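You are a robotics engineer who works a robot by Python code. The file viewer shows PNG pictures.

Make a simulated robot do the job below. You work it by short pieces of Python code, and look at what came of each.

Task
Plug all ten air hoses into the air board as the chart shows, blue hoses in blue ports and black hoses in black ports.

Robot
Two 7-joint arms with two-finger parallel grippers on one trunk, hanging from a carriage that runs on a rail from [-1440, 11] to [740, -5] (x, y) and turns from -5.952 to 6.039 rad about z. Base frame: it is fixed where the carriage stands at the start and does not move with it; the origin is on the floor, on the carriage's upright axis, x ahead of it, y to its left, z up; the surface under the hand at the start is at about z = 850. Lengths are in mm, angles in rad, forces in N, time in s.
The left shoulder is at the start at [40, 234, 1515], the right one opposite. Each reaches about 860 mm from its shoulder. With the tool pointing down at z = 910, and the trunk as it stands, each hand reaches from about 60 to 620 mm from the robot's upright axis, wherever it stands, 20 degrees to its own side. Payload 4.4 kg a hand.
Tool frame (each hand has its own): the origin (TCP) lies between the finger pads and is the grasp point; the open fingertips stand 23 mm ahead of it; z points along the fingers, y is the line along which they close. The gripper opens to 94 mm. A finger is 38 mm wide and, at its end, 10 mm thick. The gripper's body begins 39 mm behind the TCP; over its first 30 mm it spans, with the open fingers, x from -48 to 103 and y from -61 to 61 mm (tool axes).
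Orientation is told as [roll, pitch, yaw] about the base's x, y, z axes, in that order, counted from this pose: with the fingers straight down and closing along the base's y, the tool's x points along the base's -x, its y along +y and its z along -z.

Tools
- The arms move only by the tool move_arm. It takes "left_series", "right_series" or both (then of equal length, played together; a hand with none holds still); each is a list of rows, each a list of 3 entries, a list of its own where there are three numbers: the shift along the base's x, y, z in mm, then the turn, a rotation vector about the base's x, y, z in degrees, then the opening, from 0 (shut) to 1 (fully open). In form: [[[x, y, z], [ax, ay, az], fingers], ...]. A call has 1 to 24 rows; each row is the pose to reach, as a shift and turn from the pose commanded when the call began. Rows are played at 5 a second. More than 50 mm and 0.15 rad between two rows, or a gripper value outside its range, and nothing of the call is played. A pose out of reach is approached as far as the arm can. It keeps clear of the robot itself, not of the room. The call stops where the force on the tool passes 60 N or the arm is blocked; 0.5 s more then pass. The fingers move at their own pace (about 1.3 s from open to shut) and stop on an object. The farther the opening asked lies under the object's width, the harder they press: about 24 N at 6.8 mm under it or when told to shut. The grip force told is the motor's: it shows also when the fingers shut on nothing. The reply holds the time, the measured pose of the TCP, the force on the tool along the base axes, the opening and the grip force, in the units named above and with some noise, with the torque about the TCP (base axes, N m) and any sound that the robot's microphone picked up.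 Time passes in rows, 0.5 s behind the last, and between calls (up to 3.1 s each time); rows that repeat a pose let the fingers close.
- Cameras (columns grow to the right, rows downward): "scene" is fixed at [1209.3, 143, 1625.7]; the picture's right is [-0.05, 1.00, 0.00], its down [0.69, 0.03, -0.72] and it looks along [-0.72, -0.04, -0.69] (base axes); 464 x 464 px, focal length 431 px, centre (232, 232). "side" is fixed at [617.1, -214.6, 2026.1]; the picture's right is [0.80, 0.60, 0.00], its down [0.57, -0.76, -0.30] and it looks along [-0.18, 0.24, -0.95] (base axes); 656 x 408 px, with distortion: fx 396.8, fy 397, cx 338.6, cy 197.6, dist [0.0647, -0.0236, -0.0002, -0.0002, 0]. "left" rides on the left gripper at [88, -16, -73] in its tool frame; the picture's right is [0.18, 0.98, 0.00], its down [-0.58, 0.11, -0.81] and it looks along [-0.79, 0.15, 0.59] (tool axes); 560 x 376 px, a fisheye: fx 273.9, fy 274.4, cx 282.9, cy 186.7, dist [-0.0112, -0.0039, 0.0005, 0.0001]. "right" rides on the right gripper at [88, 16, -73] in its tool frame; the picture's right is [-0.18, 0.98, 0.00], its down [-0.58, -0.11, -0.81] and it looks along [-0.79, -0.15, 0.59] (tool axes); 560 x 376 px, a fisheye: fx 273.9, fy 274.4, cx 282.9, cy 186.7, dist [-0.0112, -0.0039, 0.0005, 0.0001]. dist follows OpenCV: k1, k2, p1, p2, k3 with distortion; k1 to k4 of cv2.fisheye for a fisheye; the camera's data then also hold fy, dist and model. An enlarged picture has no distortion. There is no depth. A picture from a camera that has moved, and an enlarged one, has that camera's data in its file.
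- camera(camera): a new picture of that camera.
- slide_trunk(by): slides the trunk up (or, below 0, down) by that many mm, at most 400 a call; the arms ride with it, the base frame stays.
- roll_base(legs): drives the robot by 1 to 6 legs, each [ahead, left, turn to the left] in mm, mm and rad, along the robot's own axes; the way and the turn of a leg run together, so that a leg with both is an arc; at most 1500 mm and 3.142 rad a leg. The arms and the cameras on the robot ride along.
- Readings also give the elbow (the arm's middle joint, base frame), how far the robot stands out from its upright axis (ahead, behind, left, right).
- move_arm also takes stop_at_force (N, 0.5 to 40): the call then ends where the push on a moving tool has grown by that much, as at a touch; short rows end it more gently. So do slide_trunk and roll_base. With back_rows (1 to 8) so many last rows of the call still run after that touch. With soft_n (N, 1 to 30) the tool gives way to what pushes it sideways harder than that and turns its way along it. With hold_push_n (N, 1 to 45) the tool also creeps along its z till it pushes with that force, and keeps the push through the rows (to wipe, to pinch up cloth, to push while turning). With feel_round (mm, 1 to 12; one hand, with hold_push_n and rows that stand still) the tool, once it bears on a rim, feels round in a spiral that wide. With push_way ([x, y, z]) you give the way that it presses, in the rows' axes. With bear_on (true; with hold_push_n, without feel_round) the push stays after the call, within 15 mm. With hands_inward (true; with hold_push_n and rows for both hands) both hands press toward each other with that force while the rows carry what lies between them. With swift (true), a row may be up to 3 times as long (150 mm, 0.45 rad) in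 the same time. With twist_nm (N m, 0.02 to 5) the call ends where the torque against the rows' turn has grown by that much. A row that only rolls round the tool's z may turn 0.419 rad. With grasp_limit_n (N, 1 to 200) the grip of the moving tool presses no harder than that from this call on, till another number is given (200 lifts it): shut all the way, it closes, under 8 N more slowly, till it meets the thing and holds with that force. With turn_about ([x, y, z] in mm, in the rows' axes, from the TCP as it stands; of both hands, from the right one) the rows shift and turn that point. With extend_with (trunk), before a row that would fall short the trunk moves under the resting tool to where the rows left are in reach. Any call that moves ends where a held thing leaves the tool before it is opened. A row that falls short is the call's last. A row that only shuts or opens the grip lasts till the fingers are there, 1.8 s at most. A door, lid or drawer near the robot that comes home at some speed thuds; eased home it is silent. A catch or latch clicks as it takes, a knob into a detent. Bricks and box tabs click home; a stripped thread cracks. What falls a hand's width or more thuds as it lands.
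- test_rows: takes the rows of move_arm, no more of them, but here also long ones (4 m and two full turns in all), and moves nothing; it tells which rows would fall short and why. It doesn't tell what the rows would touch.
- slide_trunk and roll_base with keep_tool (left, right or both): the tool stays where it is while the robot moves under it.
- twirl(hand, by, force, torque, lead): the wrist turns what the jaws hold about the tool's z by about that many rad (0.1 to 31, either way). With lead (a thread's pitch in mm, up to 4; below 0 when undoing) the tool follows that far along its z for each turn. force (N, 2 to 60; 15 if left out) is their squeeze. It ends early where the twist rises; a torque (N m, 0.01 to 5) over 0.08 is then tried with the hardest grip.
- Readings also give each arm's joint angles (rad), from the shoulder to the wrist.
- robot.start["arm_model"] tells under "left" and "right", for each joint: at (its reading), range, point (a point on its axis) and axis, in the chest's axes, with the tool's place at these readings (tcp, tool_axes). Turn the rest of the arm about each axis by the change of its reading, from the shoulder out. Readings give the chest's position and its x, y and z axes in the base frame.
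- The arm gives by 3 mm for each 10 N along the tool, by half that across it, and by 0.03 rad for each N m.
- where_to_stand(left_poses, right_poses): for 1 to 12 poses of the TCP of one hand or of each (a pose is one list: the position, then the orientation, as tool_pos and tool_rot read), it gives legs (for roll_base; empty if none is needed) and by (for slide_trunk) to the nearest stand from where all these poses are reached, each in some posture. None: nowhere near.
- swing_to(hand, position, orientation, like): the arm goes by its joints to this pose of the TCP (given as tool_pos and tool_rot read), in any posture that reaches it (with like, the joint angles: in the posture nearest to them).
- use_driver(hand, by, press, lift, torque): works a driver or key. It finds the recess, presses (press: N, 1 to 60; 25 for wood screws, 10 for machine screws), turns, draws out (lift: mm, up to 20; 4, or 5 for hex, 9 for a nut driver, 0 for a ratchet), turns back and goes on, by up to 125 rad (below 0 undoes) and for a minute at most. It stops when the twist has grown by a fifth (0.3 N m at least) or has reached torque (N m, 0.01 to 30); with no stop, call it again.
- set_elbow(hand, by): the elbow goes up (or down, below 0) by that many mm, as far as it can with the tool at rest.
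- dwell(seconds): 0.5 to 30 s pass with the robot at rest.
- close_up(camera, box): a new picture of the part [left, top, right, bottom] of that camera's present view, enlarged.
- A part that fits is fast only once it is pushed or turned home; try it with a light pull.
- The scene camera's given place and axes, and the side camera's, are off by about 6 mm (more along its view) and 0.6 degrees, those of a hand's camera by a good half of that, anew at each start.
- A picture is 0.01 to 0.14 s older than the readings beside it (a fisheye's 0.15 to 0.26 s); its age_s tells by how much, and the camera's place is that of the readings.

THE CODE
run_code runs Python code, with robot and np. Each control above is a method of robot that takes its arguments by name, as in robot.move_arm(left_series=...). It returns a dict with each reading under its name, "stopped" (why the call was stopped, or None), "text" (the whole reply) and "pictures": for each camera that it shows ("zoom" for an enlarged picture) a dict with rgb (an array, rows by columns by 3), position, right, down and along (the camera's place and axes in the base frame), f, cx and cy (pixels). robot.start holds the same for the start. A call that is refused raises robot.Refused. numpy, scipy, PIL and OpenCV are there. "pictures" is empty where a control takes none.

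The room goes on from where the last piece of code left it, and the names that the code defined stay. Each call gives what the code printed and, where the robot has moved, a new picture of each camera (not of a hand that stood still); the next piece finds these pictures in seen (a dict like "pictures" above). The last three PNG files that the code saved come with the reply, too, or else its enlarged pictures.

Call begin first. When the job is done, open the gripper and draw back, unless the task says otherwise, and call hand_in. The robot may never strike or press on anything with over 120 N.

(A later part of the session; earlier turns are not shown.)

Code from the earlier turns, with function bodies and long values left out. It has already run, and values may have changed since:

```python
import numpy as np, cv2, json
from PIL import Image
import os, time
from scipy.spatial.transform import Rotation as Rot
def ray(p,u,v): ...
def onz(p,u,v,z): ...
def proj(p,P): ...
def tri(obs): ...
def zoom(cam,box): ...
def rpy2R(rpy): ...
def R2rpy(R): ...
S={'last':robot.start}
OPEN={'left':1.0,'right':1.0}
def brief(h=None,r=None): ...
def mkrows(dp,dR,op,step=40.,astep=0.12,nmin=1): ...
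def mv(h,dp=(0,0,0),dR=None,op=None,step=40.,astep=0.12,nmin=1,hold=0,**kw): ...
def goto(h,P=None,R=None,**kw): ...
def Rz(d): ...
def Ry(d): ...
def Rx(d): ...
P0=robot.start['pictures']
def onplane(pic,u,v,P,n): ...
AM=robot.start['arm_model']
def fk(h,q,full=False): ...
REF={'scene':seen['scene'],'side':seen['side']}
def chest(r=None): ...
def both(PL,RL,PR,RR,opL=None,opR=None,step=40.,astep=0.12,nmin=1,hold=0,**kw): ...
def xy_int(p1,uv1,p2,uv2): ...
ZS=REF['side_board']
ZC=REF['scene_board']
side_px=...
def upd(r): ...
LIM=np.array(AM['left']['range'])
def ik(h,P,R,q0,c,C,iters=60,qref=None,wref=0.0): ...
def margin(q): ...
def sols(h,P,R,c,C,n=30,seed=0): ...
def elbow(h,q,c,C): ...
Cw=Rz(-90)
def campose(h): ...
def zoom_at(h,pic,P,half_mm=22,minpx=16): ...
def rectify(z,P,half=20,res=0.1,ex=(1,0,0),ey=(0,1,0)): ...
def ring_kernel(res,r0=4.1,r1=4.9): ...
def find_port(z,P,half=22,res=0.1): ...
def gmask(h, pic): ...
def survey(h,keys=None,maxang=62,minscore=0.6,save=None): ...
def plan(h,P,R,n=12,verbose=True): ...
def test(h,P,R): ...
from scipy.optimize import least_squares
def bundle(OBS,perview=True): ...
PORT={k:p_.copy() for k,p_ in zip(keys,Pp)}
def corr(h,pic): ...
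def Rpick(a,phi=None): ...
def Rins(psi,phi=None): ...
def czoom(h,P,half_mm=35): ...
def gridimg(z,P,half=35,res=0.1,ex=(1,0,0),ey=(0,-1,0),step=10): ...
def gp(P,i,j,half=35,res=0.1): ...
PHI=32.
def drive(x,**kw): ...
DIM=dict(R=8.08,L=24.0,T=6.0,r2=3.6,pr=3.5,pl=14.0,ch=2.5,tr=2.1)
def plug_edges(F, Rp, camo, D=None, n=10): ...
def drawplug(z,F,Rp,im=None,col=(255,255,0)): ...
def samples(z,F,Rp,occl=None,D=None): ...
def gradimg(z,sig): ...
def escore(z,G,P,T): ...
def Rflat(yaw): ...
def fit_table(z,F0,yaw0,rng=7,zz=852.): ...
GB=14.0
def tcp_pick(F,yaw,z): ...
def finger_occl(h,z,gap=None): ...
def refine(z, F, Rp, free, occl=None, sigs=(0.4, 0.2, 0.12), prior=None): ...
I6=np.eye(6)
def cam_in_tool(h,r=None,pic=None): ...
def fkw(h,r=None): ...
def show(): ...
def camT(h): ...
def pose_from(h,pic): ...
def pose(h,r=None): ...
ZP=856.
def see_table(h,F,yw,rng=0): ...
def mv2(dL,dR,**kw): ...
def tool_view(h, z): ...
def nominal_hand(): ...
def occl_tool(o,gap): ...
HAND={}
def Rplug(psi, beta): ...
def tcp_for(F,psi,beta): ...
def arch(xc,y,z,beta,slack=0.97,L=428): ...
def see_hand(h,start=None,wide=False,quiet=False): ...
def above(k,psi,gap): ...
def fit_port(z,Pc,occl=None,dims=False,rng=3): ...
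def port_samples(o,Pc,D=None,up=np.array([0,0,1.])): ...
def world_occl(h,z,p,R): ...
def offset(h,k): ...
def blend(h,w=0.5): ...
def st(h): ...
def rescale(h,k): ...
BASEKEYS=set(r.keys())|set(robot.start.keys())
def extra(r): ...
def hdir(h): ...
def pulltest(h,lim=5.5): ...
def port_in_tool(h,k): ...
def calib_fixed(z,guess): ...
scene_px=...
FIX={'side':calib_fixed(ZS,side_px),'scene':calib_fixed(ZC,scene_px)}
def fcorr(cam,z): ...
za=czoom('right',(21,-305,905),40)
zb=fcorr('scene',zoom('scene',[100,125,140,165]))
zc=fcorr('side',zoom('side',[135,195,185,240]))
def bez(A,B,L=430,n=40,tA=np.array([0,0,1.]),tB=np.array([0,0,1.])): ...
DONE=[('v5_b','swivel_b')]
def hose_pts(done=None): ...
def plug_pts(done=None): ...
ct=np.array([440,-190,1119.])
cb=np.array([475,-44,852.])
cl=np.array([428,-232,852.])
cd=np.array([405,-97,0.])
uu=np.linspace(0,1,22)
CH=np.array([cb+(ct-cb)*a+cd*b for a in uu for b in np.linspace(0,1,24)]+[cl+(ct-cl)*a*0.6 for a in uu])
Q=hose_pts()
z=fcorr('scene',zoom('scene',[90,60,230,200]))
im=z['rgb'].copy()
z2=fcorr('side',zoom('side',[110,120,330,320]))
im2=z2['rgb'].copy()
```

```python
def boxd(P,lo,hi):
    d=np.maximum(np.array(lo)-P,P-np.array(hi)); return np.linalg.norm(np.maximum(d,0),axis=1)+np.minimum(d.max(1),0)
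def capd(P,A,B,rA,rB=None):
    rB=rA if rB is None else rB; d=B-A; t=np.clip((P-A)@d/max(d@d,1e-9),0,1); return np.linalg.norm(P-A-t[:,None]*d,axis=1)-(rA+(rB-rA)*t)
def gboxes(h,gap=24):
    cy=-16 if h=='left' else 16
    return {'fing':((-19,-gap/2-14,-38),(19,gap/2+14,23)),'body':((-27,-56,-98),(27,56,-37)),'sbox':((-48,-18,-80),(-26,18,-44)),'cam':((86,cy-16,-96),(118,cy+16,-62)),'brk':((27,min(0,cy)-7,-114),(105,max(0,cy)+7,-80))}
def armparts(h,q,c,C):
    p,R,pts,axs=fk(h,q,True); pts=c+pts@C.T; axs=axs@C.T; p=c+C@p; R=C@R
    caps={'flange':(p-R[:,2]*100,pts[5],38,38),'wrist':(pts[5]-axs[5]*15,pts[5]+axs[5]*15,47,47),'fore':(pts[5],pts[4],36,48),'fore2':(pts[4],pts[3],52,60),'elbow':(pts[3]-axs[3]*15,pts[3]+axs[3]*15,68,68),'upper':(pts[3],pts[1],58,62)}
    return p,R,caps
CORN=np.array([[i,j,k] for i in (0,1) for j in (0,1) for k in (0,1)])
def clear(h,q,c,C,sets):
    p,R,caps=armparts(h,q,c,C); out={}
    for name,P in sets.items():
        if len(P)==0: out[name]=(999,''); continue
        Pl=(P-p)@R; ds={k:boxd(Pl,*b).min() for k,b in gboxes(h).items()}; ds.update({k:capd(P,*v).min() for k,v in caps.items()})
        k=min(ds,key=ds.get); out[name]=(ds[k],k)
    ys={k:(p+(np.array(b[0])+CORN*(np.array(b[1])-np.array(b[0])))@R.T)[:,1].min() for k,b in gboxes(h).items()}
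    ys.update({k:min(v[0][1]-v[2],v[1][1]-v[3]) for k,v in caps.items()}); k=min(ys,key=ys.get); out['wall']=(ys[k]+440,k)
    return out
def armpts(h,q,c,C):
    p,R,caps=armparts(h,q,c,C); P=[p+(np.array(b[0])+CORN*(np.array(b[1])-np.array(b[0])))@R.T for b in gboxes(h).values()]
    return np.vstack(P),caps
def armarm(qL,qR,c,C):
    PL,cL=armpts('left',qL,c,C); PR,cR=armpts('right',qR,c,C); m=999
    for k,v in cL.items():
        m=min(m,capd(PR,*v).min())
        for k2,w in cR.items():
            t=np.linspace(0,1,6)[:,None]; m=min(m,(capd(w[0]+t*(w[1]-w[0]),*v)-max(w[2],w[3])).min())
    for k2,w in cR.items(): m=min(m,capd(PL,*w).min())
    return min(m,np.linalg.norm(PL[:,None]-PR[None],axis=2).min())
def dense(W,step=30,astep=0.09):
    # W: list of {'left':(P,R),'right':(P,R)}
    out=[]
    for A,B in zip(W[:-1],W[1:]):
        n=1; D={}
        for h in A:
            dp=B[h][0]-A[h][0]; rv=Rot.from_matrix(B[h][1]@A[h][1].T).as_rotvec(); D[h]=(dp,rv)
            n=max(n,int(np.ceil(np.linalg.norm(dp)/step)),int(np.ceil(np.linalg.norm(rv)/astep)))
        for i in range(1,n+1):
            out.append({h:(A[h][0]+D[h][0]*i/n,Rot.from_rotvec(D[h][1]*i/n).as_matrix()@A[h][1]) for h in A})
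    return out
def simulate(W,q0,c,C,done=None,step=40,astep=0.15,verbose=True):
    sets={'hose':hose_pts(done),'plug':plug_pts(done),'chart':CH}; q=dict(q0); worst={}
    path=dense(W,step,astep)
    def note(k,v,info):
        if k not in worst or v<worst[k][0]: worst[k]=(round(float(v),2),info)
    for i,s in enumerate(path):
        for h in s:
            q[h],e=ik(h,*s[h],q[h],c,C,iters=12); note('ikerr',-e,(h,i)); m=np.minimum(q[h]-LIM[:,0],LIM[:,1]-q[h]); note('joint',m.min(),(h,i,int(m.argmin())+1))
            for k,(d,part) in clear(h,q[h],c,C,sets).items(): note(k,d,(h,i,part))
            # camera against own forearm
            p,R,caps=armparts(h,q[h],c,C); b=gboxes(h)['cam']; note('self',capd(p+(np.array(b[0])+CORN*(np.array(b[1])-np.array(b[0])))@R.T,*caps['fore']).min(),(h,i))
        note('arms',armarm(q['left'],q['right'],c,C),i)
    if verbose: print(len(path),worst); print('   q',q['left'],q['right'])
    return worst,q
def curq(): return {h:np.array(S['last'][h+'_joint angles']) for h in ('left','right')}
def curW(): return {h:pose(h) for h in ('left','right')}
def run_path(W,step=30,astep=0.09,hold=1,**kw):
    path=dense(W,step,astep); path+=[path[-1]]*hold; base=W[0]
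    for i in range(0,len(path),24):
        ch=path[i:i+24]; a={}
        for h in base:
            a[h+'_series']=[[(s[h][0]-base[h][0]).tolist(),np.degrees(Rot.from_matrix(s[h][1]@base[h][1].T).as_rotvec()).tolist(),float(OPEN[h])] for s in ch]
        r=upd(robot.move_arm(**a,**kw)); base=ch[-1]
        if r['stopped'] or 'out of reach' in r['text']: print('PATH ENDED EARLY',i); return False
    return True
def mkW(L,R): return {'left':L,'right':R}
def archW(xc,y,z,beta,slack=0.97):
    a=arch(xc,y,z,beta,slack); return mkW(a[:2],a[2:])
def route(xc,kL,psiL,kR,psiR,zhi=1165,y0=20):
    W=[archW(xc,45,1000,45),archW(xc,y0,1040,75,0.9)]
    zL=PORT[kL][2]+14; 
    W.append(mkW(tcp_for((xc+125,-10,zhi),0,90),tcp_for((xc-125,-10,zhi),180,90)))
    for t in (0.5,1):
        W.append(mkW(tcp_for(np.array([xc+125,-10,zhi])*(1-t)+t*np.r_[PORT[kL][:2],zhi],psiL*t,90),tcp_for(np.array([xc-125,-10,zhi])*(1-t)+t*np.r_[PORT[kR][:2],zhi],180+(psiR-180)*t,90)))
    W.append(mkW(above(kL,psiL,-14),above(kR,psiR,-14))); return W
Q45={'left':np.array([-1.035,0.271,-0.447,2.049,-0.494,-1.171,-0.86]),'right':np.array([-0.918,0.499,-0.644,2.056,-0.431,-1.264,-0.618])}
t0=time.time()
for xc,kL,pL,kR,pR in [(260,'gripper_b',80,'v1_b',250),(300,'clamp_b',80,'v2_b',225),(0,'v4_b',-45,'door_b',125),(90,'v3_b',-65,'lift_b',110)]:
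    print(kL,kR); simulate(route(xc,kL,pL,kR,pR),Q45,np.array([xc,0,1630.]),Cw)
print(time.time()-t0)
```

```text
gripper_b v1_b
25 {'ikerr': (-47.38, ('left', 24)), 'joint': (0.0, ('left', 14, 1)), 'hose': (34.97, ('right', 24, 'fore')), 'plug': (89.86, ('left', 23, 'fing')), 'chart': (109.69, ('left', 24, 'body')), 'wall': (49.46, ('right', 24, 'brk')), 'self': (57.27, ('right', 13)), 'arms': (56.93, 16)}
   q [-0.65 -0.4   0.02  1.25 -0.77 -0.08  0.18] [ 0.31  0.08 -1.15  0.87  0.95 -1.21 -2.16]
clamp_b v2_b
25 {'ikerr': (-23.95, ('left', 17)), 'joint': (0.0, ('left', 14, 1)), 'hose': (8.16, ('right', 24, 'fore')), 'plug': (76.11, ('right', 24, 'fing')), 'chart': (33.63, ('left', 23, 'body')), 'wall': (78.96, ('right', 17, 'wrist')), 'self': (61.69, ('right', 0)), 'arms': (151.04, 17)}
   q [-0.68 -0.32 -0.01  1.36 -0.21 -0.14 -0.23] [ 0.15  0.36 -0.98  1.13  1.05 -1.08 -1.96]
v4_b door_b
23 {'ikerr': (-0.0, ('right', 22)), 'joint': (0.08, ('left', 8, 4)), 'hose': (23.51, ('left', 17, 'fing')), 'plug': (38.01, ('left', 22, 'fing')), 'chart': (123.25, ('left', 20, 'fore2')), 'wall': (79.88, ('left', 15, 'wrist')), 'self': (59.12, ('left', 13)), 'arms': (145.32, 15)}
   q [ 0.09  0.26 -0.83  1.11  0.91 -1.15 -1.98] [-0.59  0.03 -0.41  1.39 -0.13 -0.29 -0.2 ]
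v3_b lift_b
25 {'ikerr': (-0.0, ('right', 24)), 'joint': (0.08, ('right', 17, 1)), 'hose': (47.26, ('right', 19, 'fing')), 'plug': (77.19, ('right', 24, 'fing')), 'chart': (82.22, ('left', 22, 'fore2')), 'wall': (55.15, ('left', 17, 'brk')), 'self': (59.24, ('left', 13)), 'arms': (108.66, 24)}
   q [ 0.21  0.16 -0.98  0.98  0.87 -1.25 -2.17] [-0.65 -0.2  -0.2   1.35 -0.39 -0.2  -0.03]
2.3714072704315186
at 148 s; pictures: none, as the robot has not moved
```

```python
def rodr(ax,t):
    c,s=np.cos(t),np.sin(t); x,y,z=ax; v=1-c
    return np.array([[c+x*x*v,x*y*v-z*s,x*z*v+y*s],[x*y*v+z*s,c+y*y*v,y*z*v-x*s],[x*z*v-y*s,y*z*v+x*s,c+z*z*v]])
AMn={h:dict(pt=np.array(AM[h]['point']),ax=np.array(AM[h]['axis'])/np.linalg.norm(AM[h]['axis'],axis=1)[:,None],at=np.array(AM[h]['at']),tcp=np.array(AM[h]['tcp']),R=Rot.from_matrix(np.array(AM[h]['tool_axes']).T).as_matrix()) for h in AM}
def fk(h,q,full=False):
    m=AMn[h]; Rr=np.eye(3); t=np.zeros(3); pts=np.zeros((7,3)); axs=np.zeros((7,3))
    for i in range(7):
        pt=Rr@m['pt'][i]+t; ax=Rr@m['ax'][i]; pts[i]=pt; axs[i]=ax
        dR=rodr(ax,q[i]-m['at'][i]); Rr=dR@Rr; t=dR@(t-pt)+pt
    P=Rr@m['tcp']+t; Rt=Rr@m['R']
    return (P,Rt,pts,axs) if full else (P,Rt)
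def logR(R):
    w=np.array([R[2,1]-R[1,2],R[0,2]-R[2,0],R[1,0]-R[0,1]])/2; s=np.linalg.norm(w); c=(np.trace(R)-1)/2
    return w if s<1e-9 else w/s*np.arctan2(s,c)
def ik(h,P,R,q0,c,C,iters=60,qref=None,wref=0.0):
    Pl=C.T@(np.array(P,float)-c); Rl=C.T@R; q=np.array(q0,float)
    for it in range(iters):
        p,Rt,pts,axs=fk(h,q,True)
        e=np.r_[(Pl-p)/300,logR(Rl@Rt.T)]; err=300*(np.linalg.norm(e[:3])+np.linalg.norm(e[3:]))
        if err<0.5: break
        d=(p-pts)/300; J=np.vstack([(axs[:,[1,2,0]]*d[:,[2,0,1]]-axs[:,[2,0,1]]*d[:,[1,2,0]]).T,axs.T])
        dq=J.T@np.linalg.solve(J@J.T+1e-4*np.eye(6),e); m=np.abs(dq).max()
        if m>0.3: dq*=0.3/m
        q=np.clip(q+dq,LIM[:,0],LIM[:,1])
    return q,err
def route2(J,x):
    # J: job dict; x: parameters
    xc=x['xc']; hv=J['hv']; ha='left' if hv=='right' else 'right'; psi0={'left':0.,'right':180.}; sg={'left':1,'right':-1}
    W=[archW(xc,45,1000,45)]
    st_={h:np.array([xc+sg[h]*x['half'],x['y1'],x['zV'] if h==hv else x['zA']]) for h in psi0}
    W.append({h:tcp_for((xc+sg[h]*(0.5*x['half']+90),30,1000+0.4*(st_[h][2]-1000)),psi0[h],70) for h in psi0})
    W.append({h:tcp_for(st_[h],psi0[h],90) for h in psi0})
    key={hv:J['v'],ha:J['a']}; psi={hv:x['pV'],ha:x['pA']}
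    end={hv:np.r_[PORT[J['v']][:2],x['zV']],ha:np.r_[PORT[J['a']][:2]+x['oA']*np.array([np.cos(np.radians(x['pA'])),np.sin(np.radians(x['pA']))]),x['zA']]}
    W.append({h:tcp_for(0.5*(st_[h]+end[h])+([x['mx'],0,0] if h==hv else [0,0,0]),psi0[h]+x['mid']*(psi[h]-psi0[h]),90) for h in psi0})
    W.append({h:tcp_for(end[h],psi[h],90) for h in psi0})
    W.append({h:above(key[h],psi[h],45) for h in psi0})
    W.append({h:above(key[h],psi[h],-14) for h in psi0})
    return W
def twist(J,x):
    d=PORT[J['a']]-PORT[J['v']]; al=np.degrees(np.arctan2(d[1],d[0])); pv=x['pV']%360
    if J['hv']=='left' and pv<90: pv+=360
    return (x['pA']-al)+(pv-al-180)
def cost(J,x,done,verbose=False):
    W=route2(J,x); w,q=simulate(W,Q45,np.array([x['xc'],0,x['zc']]),Cw,done,step=45,astep=0.2,verbose=verbose)
    pen=lambda v,t,s: max(0,(t-v)/s)**2
    sep=max(np.linalg.norm(a['left'][0]-a['right'][0]) for a in W[2:])
    c=pen(w['ikerr'][0],-1,2)+pen(w['joint'][0],0.15,0.05)+pen(w['hose'][0],25,12)+pen(w['plug'][0],10,4)+pen(w['chart'][0],50,10)+pen(w['wall'][0],30,7)+pen(w['self'][0],15,8)+pen(w['arms'][0],40,12)+(twist(J,x)/70)**2+pen(-sep,-340,15)
    c+=pen(q['left'][3],0.6,0.15)+pen(q['right'][3],0.6,0.15)+((x['zV']-x['zA'])/150)**2+(x['mx']/100)**2+(x['oA']/100)**2
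    return c
BND=dict(xc=(-150,420),zc=(1500,1630),half=(95,135),y1=(-60,20),zV=(1000,1190),zA=(1000,1190),pV=None,pA=None,mid=(0.1,0.8),mx=(-100,100),oA=(0,80))
def optimise(J,x0,done,n=120,seed=0,bnd={}):
    rng=np.random.default_rng(seed); B=dict(BND); B.update(bnd); x=dict(x0); c=cost(J,x,done); t0=time.time()
    for i in range(n):
        y=dict(x)
        for k in rng.choice(list(B),size=rng.integers(1,4),replace=False):
            lo,hi=B[k]; y[k]=float(np.clip(y[k]+rng.normal()*(hi-lo)*rng.choice([0.08,0.25]),lo,hi))
        c2=cost(J,y,done)
        if c2<c: x,c=y,c2
        if time.time()-t0>100: break
    print(J,{k:round(v,1) for k,v in x.items()},'cost',round(c,2),'twist',round(twist(J,x)),round(time.time()-t0)); cost(J,x,done,True); return x
X0=dict(xc=200,zc=1600,half=120,y1=-20,zV=1160,zA=1080,pV=240,pA=60,mid=0.4,mx=0,oA=10)
J1=dict(v='v1_b',a='gripper_b',hv='right'); J2=dict(v='v2_b',a='clamp_b',hv='right')
x2=optimise(J2,dict(X0,xc=250,pV=235,pA=80),DONE,150,bnd=dict(pV=(195,280),pA=(50,110)))
x1=optimise(J1,dict(X0,xc=170,pV=250,pA=60),DONE,150,bnd=dict(pV=(195,280),pA=(30,110)))
```

```text
{'v': 'v2_b', 'a': 'clamp_b', 'hv': 'right'} {'xc': 207.5, 'zc': 1630.0, 'half': 113.1, 'y1': -17.5, 'zV': 1123.5, 'zA': 1072.8, 'pV': 239.7, 'pA': 82.9, 'mid': 0.3, 'mx': 2.0, 'oA': 0.0} cost 4.15 twist 84 47
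19 {'ikerr': (-0.05, ('right', 7)), 'joint': (0.13, ('left', 12, 2)), 'hose': (24.55, ('right', 18, 'fore')), 'plug': (78.79, ('right', 18, 'fing')), 'chart': (34.45, ('left', 17, 'body')), 'wall': (61.68, ('right', 12, 'wrist')), 'self': (61.45, ('right', 0)), 'arms': (153.16, 16)}
   q [-0.69 -0.17  0.02  1.44  0.19 -0.2  -0.45] [ 0.26  0.13 -1.11  0.95  0.97 -1.15 -2.03]
{'v': 'v1_b', 'a': 'gripper_b', 'hv': 'right'} {'xc': 164.1, 'zc': 1622.3, 'half': 135.0, 'y1': -60.0, 'zV': 1138.9, 'zA': 1108.1, 'pV': 254.0, 'pA': 60, 'mid': 0.4, 'mx': 4.5, 'oA': 0.0} cost 0.67 twist -37 47
20 {'ikerr': (-0.45, ('right', 19)), 'joint': (0.14, ('right', 5, 4)), 'hose': (27.96, ('right', 8, 'fing')), 'plug': (78.4, ('left', 19, 'fing')), 'chart': (107.74, ('left', 7, 'body')), 'wall': (46.25, ('right', 13, 'brk')), 'self': (55.36, ('right', 10)), 'arms': (77.62, 19)}
   q [-0.67 -0.01 -0.23  1.46  0.19 -0.3  -0.56] [ 0.39 -0.21 -1.2   0.52  0.95 -1.16 -2.21]
at 148 s; pictures: none, as the robot has not moved
```

```python
def trunk_to(z):
    dz=z-chest()[0][2]
    if abs(dz)>5: upd(robot.slide_trunk(by=float(min(dz,S['last']['trunk travel left (down, up)'][1]-1))))
PH={'left':32.,'right':32.}; GBH={'left':14.,'right':14.}
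def grip(h):
    global PHI,GB
    PHI=PH[h]; GB=GBH[h]
def go_pick_stand(xc,y=70):
    c,C=chest(); grip('left'); RL=Rpick((1,0,0),32); RR=Rpick((-1,0,0),32)
    W=[curW(),mkW((np.array([c[0]+230,y,c[2]-605]),RL),(np.array([c[0]-230,y,c[2]-605]),RR))]
    simulate(W,curq(),c,C); OPEN['left']=OPEN['right']=0.4
    assert run_path(W,step=40,astep=0.12)
    trunk_to(1590); drive(xc)
def hover(FL,FR,z=935):
    grip('left'); PL,RL=tcp_pick(np.array([*FL[:2],ZP]),0,z); grip('right'); PR,RR=tcp_pick(np.array([*FR[:2],ZP]),np.pi,z)
    PL[0]-=8; PR[0]+=8
    both(PL,RL,PR,RR,opL=0.4,opR=0.4,hold=2)
    FL,yL,i1=see_table('left',FL,0.,rng=8); FR,yR,i2=see_table('right',FR,np.pi,rng=8)
    Image.fromarray(np.hstack([i1,i2])).save('a.png'); S['pick']={'left':(FL,yL),'right':(FR,yR)}
go_pick_stand(605)
hover((849,38),(369,41.5)); brief()
```

```text
9 {'ikerr': (-0.03, ('right', 8)), 'joint': (0.03, ('right', 8, 6)), 'hose': (158.58, ('right', 0, 'body')), 'plug': (190.54, ('left', 8, 'body')), 'chart': (175.01, ('left', 8, 'fing')), 'wall': (280.83, ('right', 0, 'wrist')), 'self': (-31.44, ('right', 8)), 'arms': (84.79, 8)}
   q [-0.88 -0.03 -0.38  1.53 -1.25 -1.5  -0.6 ] [-0.53  0.37 -1.08  1.53 -0.62 -1.98 -0.25]
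chest [595.9, -4.7, 1593.6] [596.4, -4.0, -1.582] None
Traceback (most recent call last):
  File "code54", line 22, in <module>
    hover((849,38),(369,41.5)); brief()
    ~~~~~^^^^^^^^^^^^^^^^^^^^^
  File "code54", line 19, in hover
    FL,yL,i1=see_table('left',FL,0.,rng=8); FR,yR,i2=see_table('right',FR,np.pi,rng=8)
             ~~~~~~~~~^^^^^^^^^^^^^^^^^^^^
  File "code33", line 15, in see_table
    z=czoom(h,F-Rflat(yw)[:,0]*8,30); oc=finger_occl(h,z); F=np.array([F[0],F[1],ZP])
              ~^~~~~~~~~~~~~~~~~
ValueError: operands could not be broadcast together with shapes (2,) (3,)
at 156 s; pictures: scene, right, left, side
```

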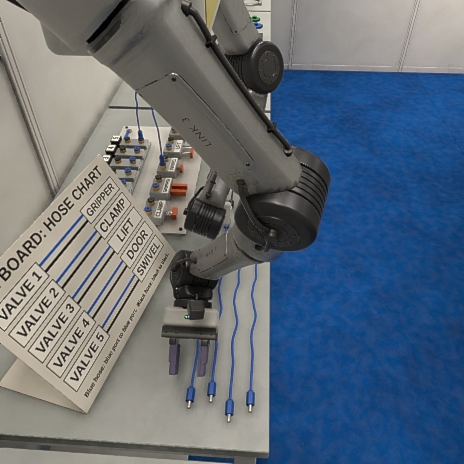

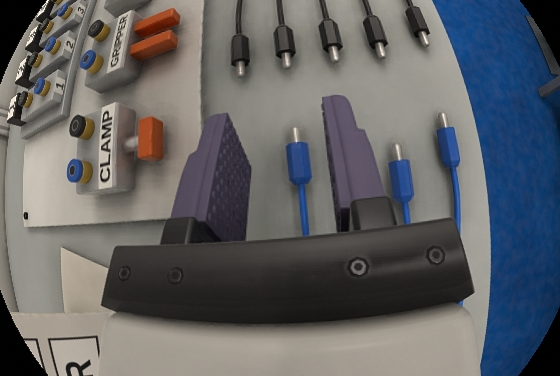

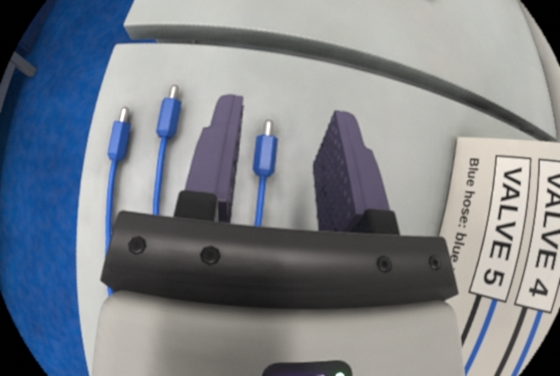

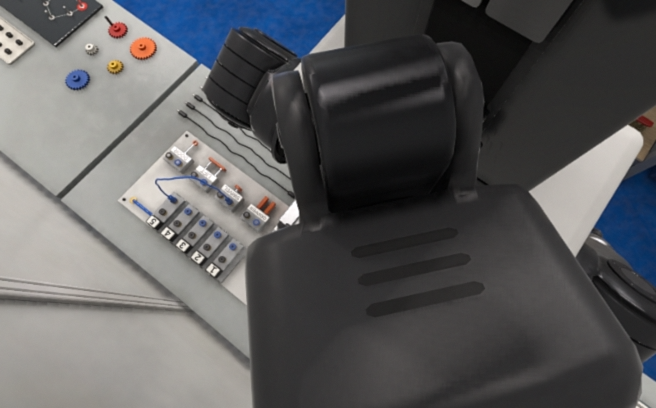

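```python
brief()
def hover(FL,FR,z=935,move=True):
    FL=np.array([*FL[:2],ZP]); FR=np.array([*FR[:2],ZP])
    grip('left'); PL,RL=tcp_pick(FL,0,z); grip('right'); PR,RR=tcp_pick(FR,np.pi,z)
    PL[0]-=8; PR[0]+=8
    if move: both(PL,RL,PR,RR,opL=0.4,opR=0.4,hold=2)
    FL,yL,i1=see_table('left',FL,0.,rng=8); FR,yR,i2=see_table('right',FR,np.pi,rng=8)
    Image.fromarray(np.hstack([i1,i2])).save('a.png'); S['pick']={'left':(FL,yL),'right':(FR,yR)}
hover((849,38),(369,41.5),move=False)
```

```text
left t 155.6 pos [818.9, 36.8, 936.5] rot [0.009, 1.013, -3.14] F [0.0, 1.0, 0.2] T [-0.01, -0.03, -0.04] open 37.7 gf 0.1 
   q [-0.716, -0.058, -0.374, 1.293, -1.225, -1.471, -0.531] elb [801.8, 176.2, 1291.7] stop None
right t 155.6 pos [398.5, 40.8, 937.0] rot [0.001, 1.011, -0.003] F [-0.1, -0.1, -0.6] T [-0.02, 0.01, 0.01] open 37.7 gf 0.1 
   q [-0.525, 0.157, -0.876, 1.264, -0.798, -1.792, -0.34] elb [326.2, 130.1, 1258.4] stop None
left plug [850.94  38.36 856.  ] 0.0 0.58
right plug [369.36  42.67 856.  ] 179.4 0.59
at 156 s; pictures: a.png
```

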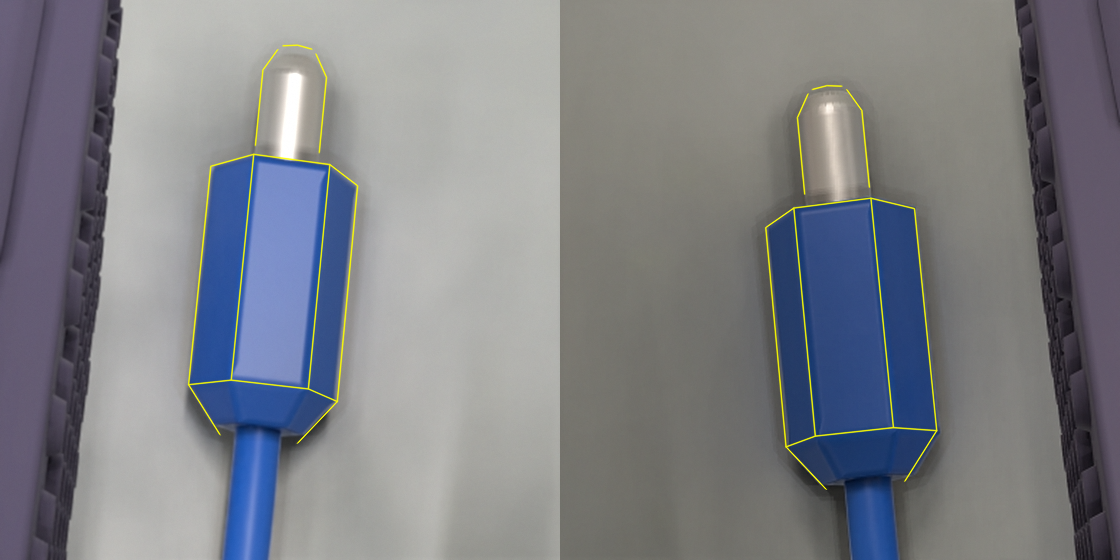

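```python
DIM.update(R=7.94,L=23.6,T=4.9,r2=4.1,pr=3.48,pl=13.8,ch=2.3,tr=2.2)
def swivel_to(h,q,P,R,c,C,q3):
    q=np.array(q,float)
    for i in range(60):
        p,Rt,pts,axs=fk(h,q,True); J=np.vstack([np.cross(axs,p-pts).T/300,axs.T]); n=np.linalg.svd(J)[2][-1]
        s=np.clip((q3-q[2])/n[2],-0.08,0.08); q,e=ik(h,P,R,q+n*s,c,C)
        if abs(q3-q[2])<0.01: break
    return q
def fix_elbow(h,q3=-0.45):
    c,C=chest(); q=curq()[h]
    if abs(q[2]-q3)<0.08: return
    P,R=fkw(h); q2=swivel_to(h,q,P,R,c,C,q3); dz=elbow(h,q2,c,C)[2]-elbow(h,q,c,C)[2]
    if abs(dz)<5: dz=5*np.sign(dz)
    r=upd(robot.set_elbow(hand=h,by=float(dz))); print(h,'elbow by',round(dz,1),q,'->',r[h+'_joint angles'])
def pick():
    T={}
    for zt,op in ((897,0.26),(884,None)):
        for h in ('left','right'):
            grip(h); T[h]=tcp_pick(*S['pick'][h],zt)
        both(*T['left'],*T['right'],opL=op,opR=op,hold=2,step=15); ims=[]
        for h in ('left','right'):
            F,yw,im=see_table(h,*S['pick'][h]); ims.append(im)
            if abs((yw-S['pick'][h][1]+np.pi)%(2*np.pi)-np.pi)>0.03: print('yaw jump'); 
            S['pick'][h]=(F,yw)
    for h in ('left','right'):
        grip(h); P,R=tcp_pick(*S['pick'][h],882); goto(h,P,R,hold=1)
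        r=mv(h,(0,0,-10),step=1.0,stop_at_force=3); st(h)
    r=both(None,None,None,None,opL=0,opR=0,hold=6); brief()
    r=mv2((-3,0,25),(3,0,25),step=8,hold=1)
    ims=[]
    for h in ('left','right'): grip(h); ims.append(see_hand(h,quiet=True))
    Image.fromarray(np.hstack(ims)).save('a.png'); print(r['left_opening'],r['right_opening'])
_mv=mv
def extra(r):
    for l in r['text'].split('\n'):
        k=l.split(':')[0]
        if k in BASEKEYS and k!='stopped': continue
        if l.startswith('at ') or 'joints allow' in l or 'mean force' in l or 'changed by as much' in l: continue
        print('  >>',l)
def mv(h,dp=(0,0,0),dR=None,op=None,step=40.,astep=0.12,nmin=1,hold=0,**kw):
    dp=np.array(dp,float); dR=np.eye(3) if dR is None else dR
    if op is not None: OPEN[h]=op
    n,rv=mkrows(dp,dR,op,step,astep,nmin); done=0
    while done<n:
        m=min(24-hold,n-done)
        rows=[[(dp*(i+1)/n).tolist(),np.degrees(rv*(i+1)/n).tolist(),float(OPEN[h])] for i in range(m)]
        if done+m==n: rows+= [rows[-1]]*hold
        r=upd(robot.move_arm(**{h+'_series':rows},**kw)); done+=m
        if r['stopped']: print('  stop:',r['stopped'][:60]); break
    return r
fix_elbow('right'); fix_elbow('left')
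YB={'left':0.6,'right':-0.2}
pick()
```

```text
right elbow by 28.2 [-0.53  0.16 -0.88  1.26 -0.8  -1.79 -0.34] -> [-0.672, -0.024, -0.508, 1.255, -1.155, -1.566, -0.489]
left plug [850.12  38.   856.  ] 0.3 0.64
right plug [369.09  40.95 856.  ] 179.1 0.64
left plug [851.17  38.14 856.  ] -0.0 0.65
right plug [371.21  41.34 856.  ] 179.1 0.65
  stop: stopped in row 7 (left hand): the force on the tool changed 
z 877.7 F h -0.5 lat 0.8 z -0.1 T [0.02, 0.0, 0.04] open 24.6
  stop: stopped in row 8 (right hand): the force on the tool changed
z 878.1 F h -0.2 lat 0.5 z 0.7 T [-0.01, 0.0, 0.02] open 24.8
left t 166.0 pos [827.6, 36.8, 877.2] rot [-0.004, 1.011, -3.142] F [0.2, -0.3, 0.0] T [0.0, 0.02, 0.02] open 15.1 gf 24.1 
   q [-0.553, -0.077, -0.353, 0.956, -1.206, -1.384, -0.374] elb [793.9, 123.2, 1260.9] stop None
right t 166.0 pos [392.5, 41.0, 878.0] rot [-0.002, 1.017, -0.019] F [-1.6, 0.2, 0.6] T [-0.03, 0.02, -0.01] open 14.6 gf 24.0 
   q [-0.51, -0.075, -0.482, 0.899, -1.129, -1.468, -0.319] elb [406.2, 114.8, 1254.4] stop None
left F [-6.44  0.71 31.84] tip [ 1.03  0.71 43.68] phi 32.3 roll -3.1 0.714
right F [-6.95 -0.37 32.18] tip [-0.37 -0.41 44.54] phi 28.0 roll -4.2 0.564
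15.1 14.6
at 167 s; pictures: scene, right, left, side, a.png
```

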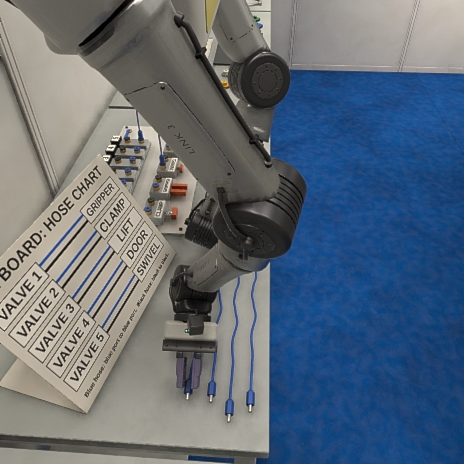

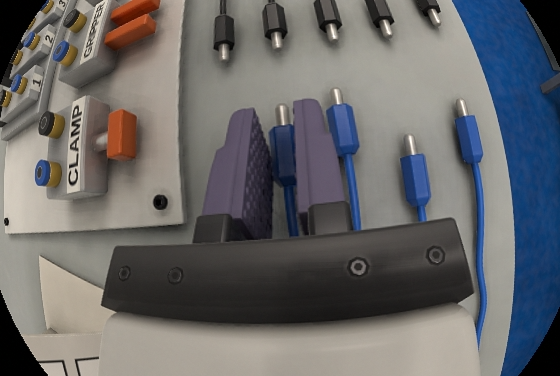

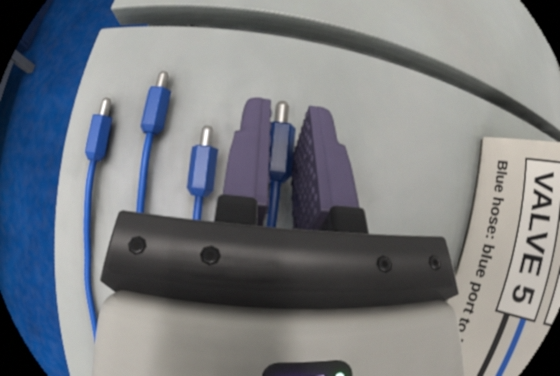

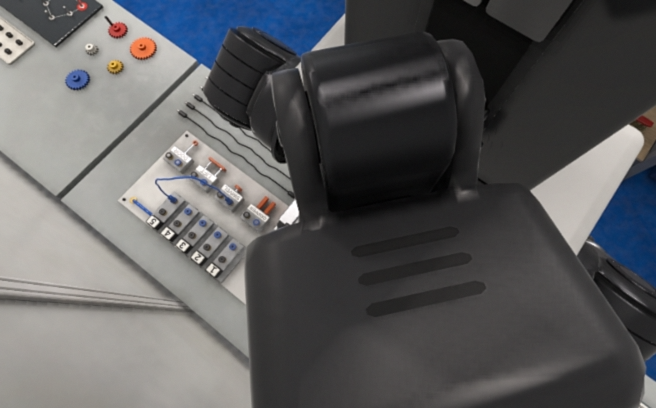

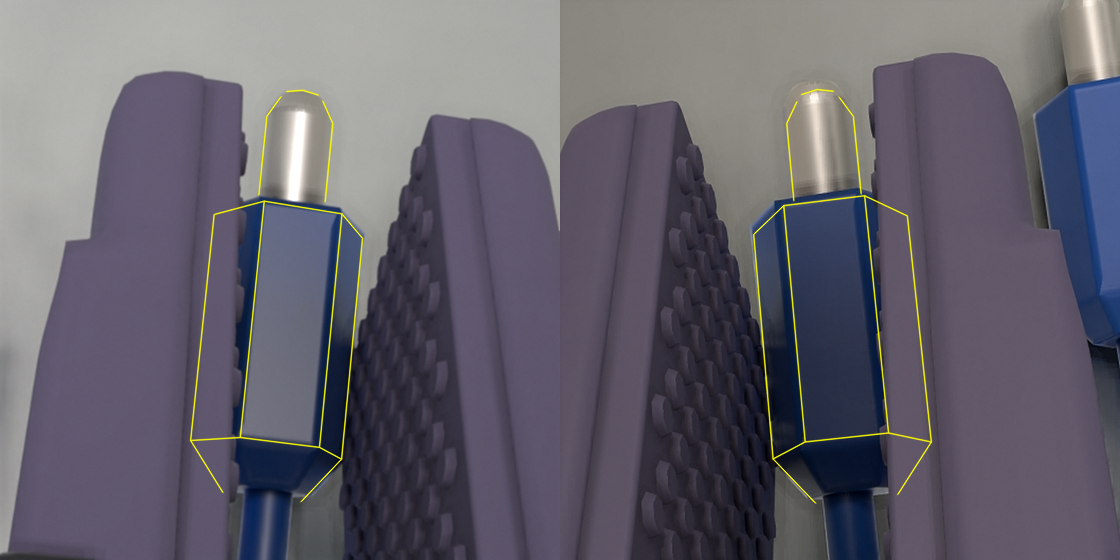

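```python
U0={'left':-20.3,'right':-19.8}
def see_hand(h,quiet=True,along=4,phis=(0,)):
    grip(h); F0,Rp0=nominal_hand(); f=np.radians(PHI); a=Rp0[:,0]; up=np.array([np.cos(f),0,-np.sin(f)])
    F0=F0+up*(U0[h]-F0@up); F0[1]=YB[h]
    pic=campose(h); tv=tool_view(h,pic); uv=proj(tv,F0-a*7); s=55
    z=tool_view(h,zoom(h,[uv[0]-s,uv[1]-s,uv[0]+s,uv[1]+s])); oc=occl_tool(z['position'],S['last'][h+'_opening']); o=z['position']
    sc=z['f']/np.linalg.norm(F0-o); G=gradimg(z,0.25*sc); best=[]
    for dphi in phis:
      for dd in (-2,0,2):
        Rp=Ry(dphi)@Rp0; piv=F0-a*(GB+2); Fc=piv+Rp[:,0]*(GB+2)+up*dd; P,T,_=samples(z,Fc,Rp,oc)
        for da in np.arange(-along,along+.01,0.4):
            for dy in np.arange(-0.9,0.91,0.3): best.append((escore(z,G,P+a*da+[0,dy,0],T),tuple(Fc+a*da+[0,dy,0]),dphi))
    best.sort(reverse=True); F1=np.array(best[0][1]); Rp=Ry(best[0][2])@Rp0
    vd=F1-o; vd/=np.linalg.norm(vd)
    free=[np.r_[a*0.4,0,0,0],I6[1]*0.4,np.r_[vd*2,0,0,0],np.r_[0,0,0,0,1,0],np.r_[0,0,0,a]]
    F,Rp,scr=refine(z,F1,Rp,free,oc,sigs=(0.2,0.12),prior=np.array([8,3,1.5,1.5,1.0]))
    im=drawplug(z,F,Rp); aa=Rp[:,0]; tip=F+aa*DIM['pl']; ph=np.degrees(np.arctan2(aa[0],aa[2]))
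    print(h,'along %.1f u %.1f lat %.2f phi %.1f roll %.1f score %.2f'%(F@a,tip@up,tip[1],ph,np.degrees(np.arcsin(Rp[1,2])),scr))
    S['raw_'+h]=(F,Rp)
    d=tip-o; tip=o+d*(U0[h]-o@up)/(d@up); HAND[h]=(tip-a*14,Rp0); return im
Image.fromarray(np.hstack([see_hand('left'),see_hand('right')])).save('a.png')
def lift_and_drive(x,zc):
    pL,pR=pose('left')[0],pose('right')[0]; xc=(pL[0]+pR[0])/2; y=(pL[1]+pR[1])/2; c,C=chest()
    W=[curW(),archW(xc,0.6*y+18,950,12,0.99),archW(c[0],45,1000,45)]
    assert run_path(W,step=15,astep=0.06); print(curq(),S['last']['left_opening'],S['last']['right_opening'])
    drive(x); 
grip('left'); lift_and_drive(x1['xc'],x1['zc']); brief()
```

```text
left along 23.5 u -22.0 lat 0.61 phi 30.5 roll -2.8 score 0.70
right along 24.0 u -22.9 lat -0.62 phi 30.7 roll 1.8 score 0.57
{'left': array([-1.07,  0.23, -0.38,  2.05, -0.49, -1.12, -0.92]), 'right': array([-1.02,  0.34, -0.47,  2.06, -0.46, -1.18, -0.83])} 15.1 14.6
chest [169.5, -1.8, 1593.6] [168.8, -2.5, -1.579] None
left t 174.2 pos [376.2, 49.8, 1034.2] rot [0.002, 0.226, -3.139] F [0.5, 0.0, -0.2] T [0.04, -0.04, -0.01] open 15.1 gf 24.1 
   q [-1.075, 0.229, -0.382, 2.054, -0.489, -1.124, -0.918] elb [479.8, 265.5, 1393.4] stop None
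right t 174.2 pos [-39.1, 48.7, 1032.7] rot [0.004, 0.218, 0.001] F [-1.1, -0.7, 0.4] T [-0.03, -0.01, -0.03] open 14.6 gf 23.7 
   q [-1.016, 0.335, -0.469, 2.054, -0.457, -1.18, -0.831] elb [-173.8, 253.1, 1383.4] stop None
at 174 s; pictures: scene, right, left, side, a.png
```

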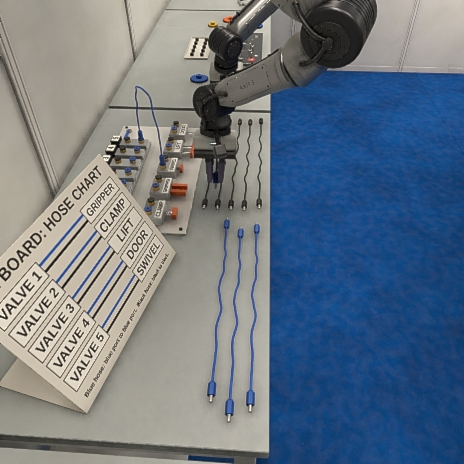

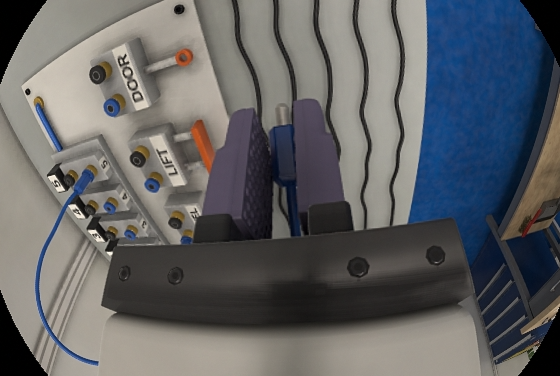

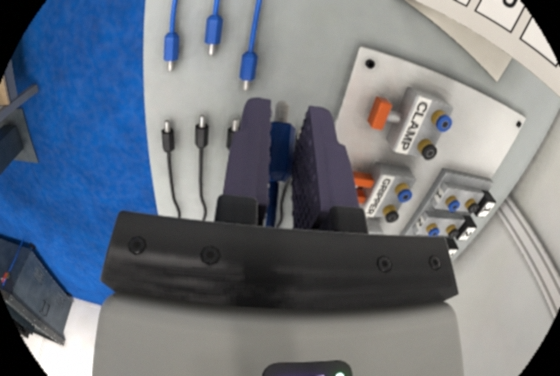

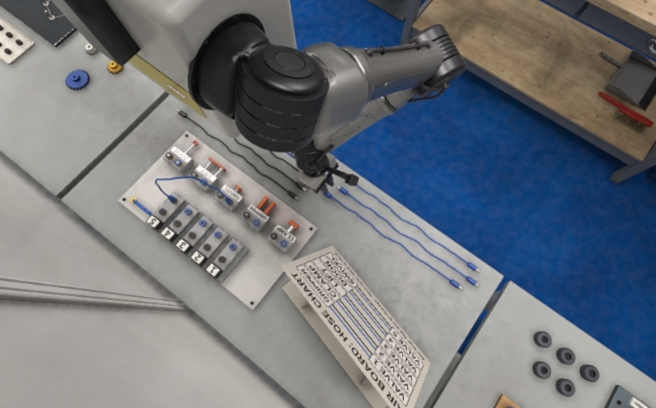

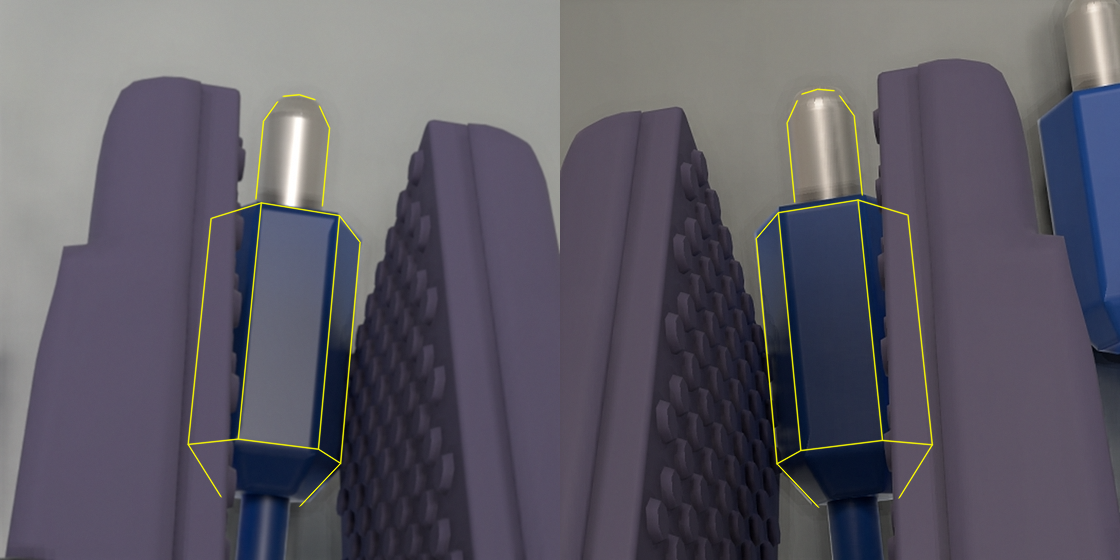

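```python
def above(k,psi,gap,h=None):
    if h: grip(h)
    R=Rplug(psi,90); F0=nominal_hand()[0]; f=np.radians(PHI); up=np.array([np.cos(f),0,-np.sin(f)]); F0=F0+up*(-20-F0@up)
    return PORT[k]+[0,0,14+gap]-R@F0,R
def carry(J,x,check_only=False):
    trunk_to(x['zc']); c,C=chest(); W=route2(J,dict(x,xc=c[0])); W=[curW()]+W[1:]
    w,q=simulate(W,curq(),c,C)
    ok=w['ikerr'][0]>-1.5 and w['chart'][0]>20 and w['wall'][0]>8 and w['self'][0]>-5 and w['arms'][0]>15 and w['plug'][0]>0
    if check_only or not ok: print('not run',ok); return False
    S['W']=W; ok=run_path(W[:-1],step=22,astep=0.07); brief(); return ok
carry(J1,x1)
```

```text
23 {'ikerr': (-0.28, ('right', 22)), 'joint': (0.08, ('left', 0, 1)), 'hose': (28.23, ('right', 8, 'fing')), 'plug': (77.02, ('left', 22, 'fing')), 'chart': (105.06, ('left', 7, 'body')), 'wall': (46.28, ('right', 15, 'brk')), 'self': (55.46, ('right', 10)), 'arms': (73.37, 22)}
   q [-0.68 -0.05 -0.19  1.47  0.22 -0.3  -0.63] [ 0.34 -0.2  -1.1   0.58  0.83 -1.21 -2.21]
left t 184.3 pos [267.6, -115.0, 988.4] rot [0.001, -0.553, -2.097] F [0.2, 0.7, 0.6] T [0.01, 0.01, 0.01] open 15.1 gf 24.5 
   q [-0.789, -0.079, -0.18, 1.714, 0.155, -0.447, -0.611] elb [373.4, 201.2, 1339.0] stop None
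right t 184.3 pos [244.4, -245.3, 985.7] rot [-0.002, -0.556, 1.29] F [0.0, 0.1, -0.1] T [0.02, -0.02, -0.01] open 14.6 gf 24.0 
   q [0.337, -0.037, -1.197, 1.004, 0.874, -1.368, -1.986] elb [-24.9, -171.1, 1275.2] stop None
at 184 s; pictures: scene, right, left, side
```

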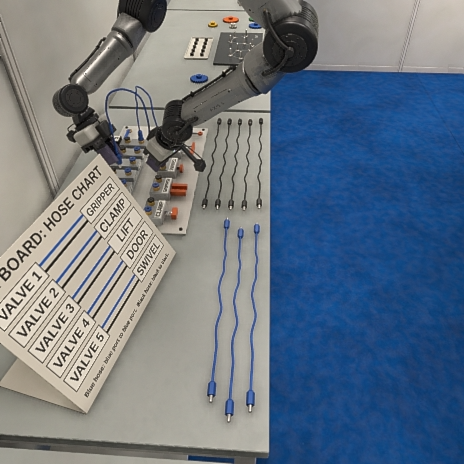

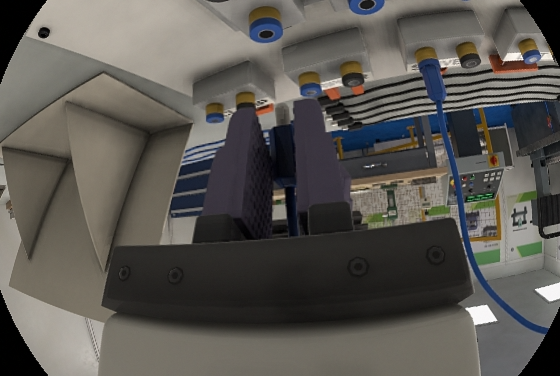

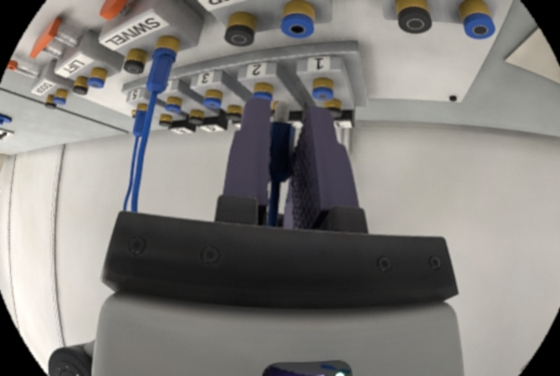

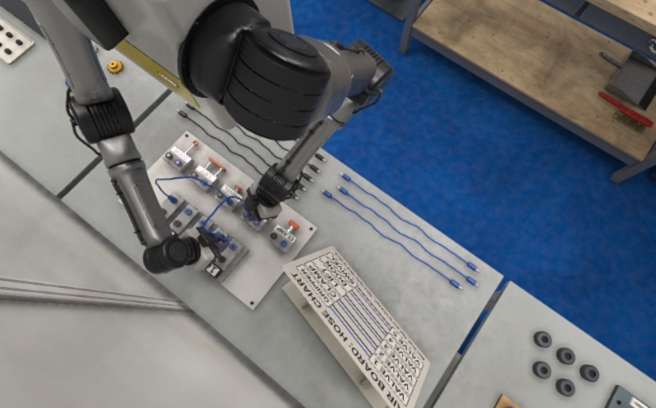

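```python
def lower(J,x,gap=11):
    hv=J['hv']; ha='left' if hv=='right' else 'right'; S['job']={hv:(J['v'],x['pV']),ha:(J['a'],x['pA'])}
    T={h:above(*S['job'][h],gap,h) for h in S['job']}
    both(*T['left'],*T['right'],step=10,hold=2)
    Image.fromarray(np.hstack([see_hand('left'),see_hand('right')])).save('a.png')
def start_in(h):
    k=S['job'][h][0]; d,a,im=offset(h,k)
    assert np.hypot(d[0],d[1])<7
    mv(h,d+[0,0,3.5],step=4,hold=2)
    for i in range(3):
        d,a,im=offset(h,k)
        if np.hypot(d[0],d[1])<0.65: break
        mv(h,[d[0]*0.8,d[1]*0.8,0],hold=2)
    r=mv(h,(0,0,d[2]-9),step=1.0,stop_at_force=5); st(h)
    d,a,im2=offset(h,k); zc=czoom(h,PORT[k]+[0,0,3],17)
    return d[2],np.hstack([im,zc['rgb']])
def push_home(h):
    k=S['job'][h][0]; snap=False
    for i in range(3):
        r=mv(h,(0,0,-18),step=1.0,stop_at_force=20); snap|='snap' in r['text']; st(h)
        if snap or i>0: break
    zc=czoom(h,PORT[k]+[0,0,6],22); print(h,k,'snap',snap); return snap,zc['rgb']
lower(J1,x1); ims=[]
for h in ('right','left'):
    dep,im=start_in(h); ims.append(im)
Image.fromarray(np.vstack(ims)).save('b.png')
```

```text
left along 23.4 u -21.5 lat 0.58 phi 30.9 roll -0.1 score 0.69
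right along 23.8 u -20.9 lat -0.33 phi 31.1 roll 1.5 score 0.69
right v1_b port seen [ 2.4  -3.1  -0.63] 0.77 tip->port h 0.58 lat 3.79 z -11.94 lean [-0.03 -0.08]
right v1_b port seen [ 1.21 -3.31 -0.4 ] 0.77 tip->port h 1.61 lat -1.11 z -4.26 lean [-0.01 -0.07]
right v1_b port seen [ 1.48 -2.54 -0.07] 0.77 tip->port h 0.10 lat -0.27 z -4.29 lean [ 0.01 -0.09]
  stop: stopped in row 12 (right hand): the force on the tool change
z 935.5 F h -0.7 lat 0.9 z -0.5 T [0.02, 0.02, 0.02] open 14.6
right v1_b port seen [ 3.3  -1.91 -1.58] 0.72 tip->port h -0.77 lat 0.06 z 4.65 lean [0.05 0.18]
left gripper_b port seen [ 3.05 -0.22 -1.33] 0.78 tip->port h 0.75 lat 0.31 z -11.12 lean [0.07 0.21]
left gripper_b port seen [1.86 0.57 0.26] 0.78 tip->port h 0.84 lat -0.43 z -3.27 lean [0.16 0.1 ]
left gripper_b port seen [ 2.73 -0.15  0.38] 0.77 tip->port h 0.33 lat 0.50 z -3.32 lean [0.09 0.05]
  stop: stopped in row 12 (left hand): the force on the tool changed
z 936.1 F h 0.3 lat -0.4 z -0.9 T [-0.02, 0.03, -0.03] open 15.1
left gripper_b port seen [ 2.28 -0.37 -0.82] 0.76 tip->port h -0.50 lat -0.05 z 4.38 lean [0.18 0.2 ]
at 195 s; pictures: scene, right, left, side, a.png, b.png
```

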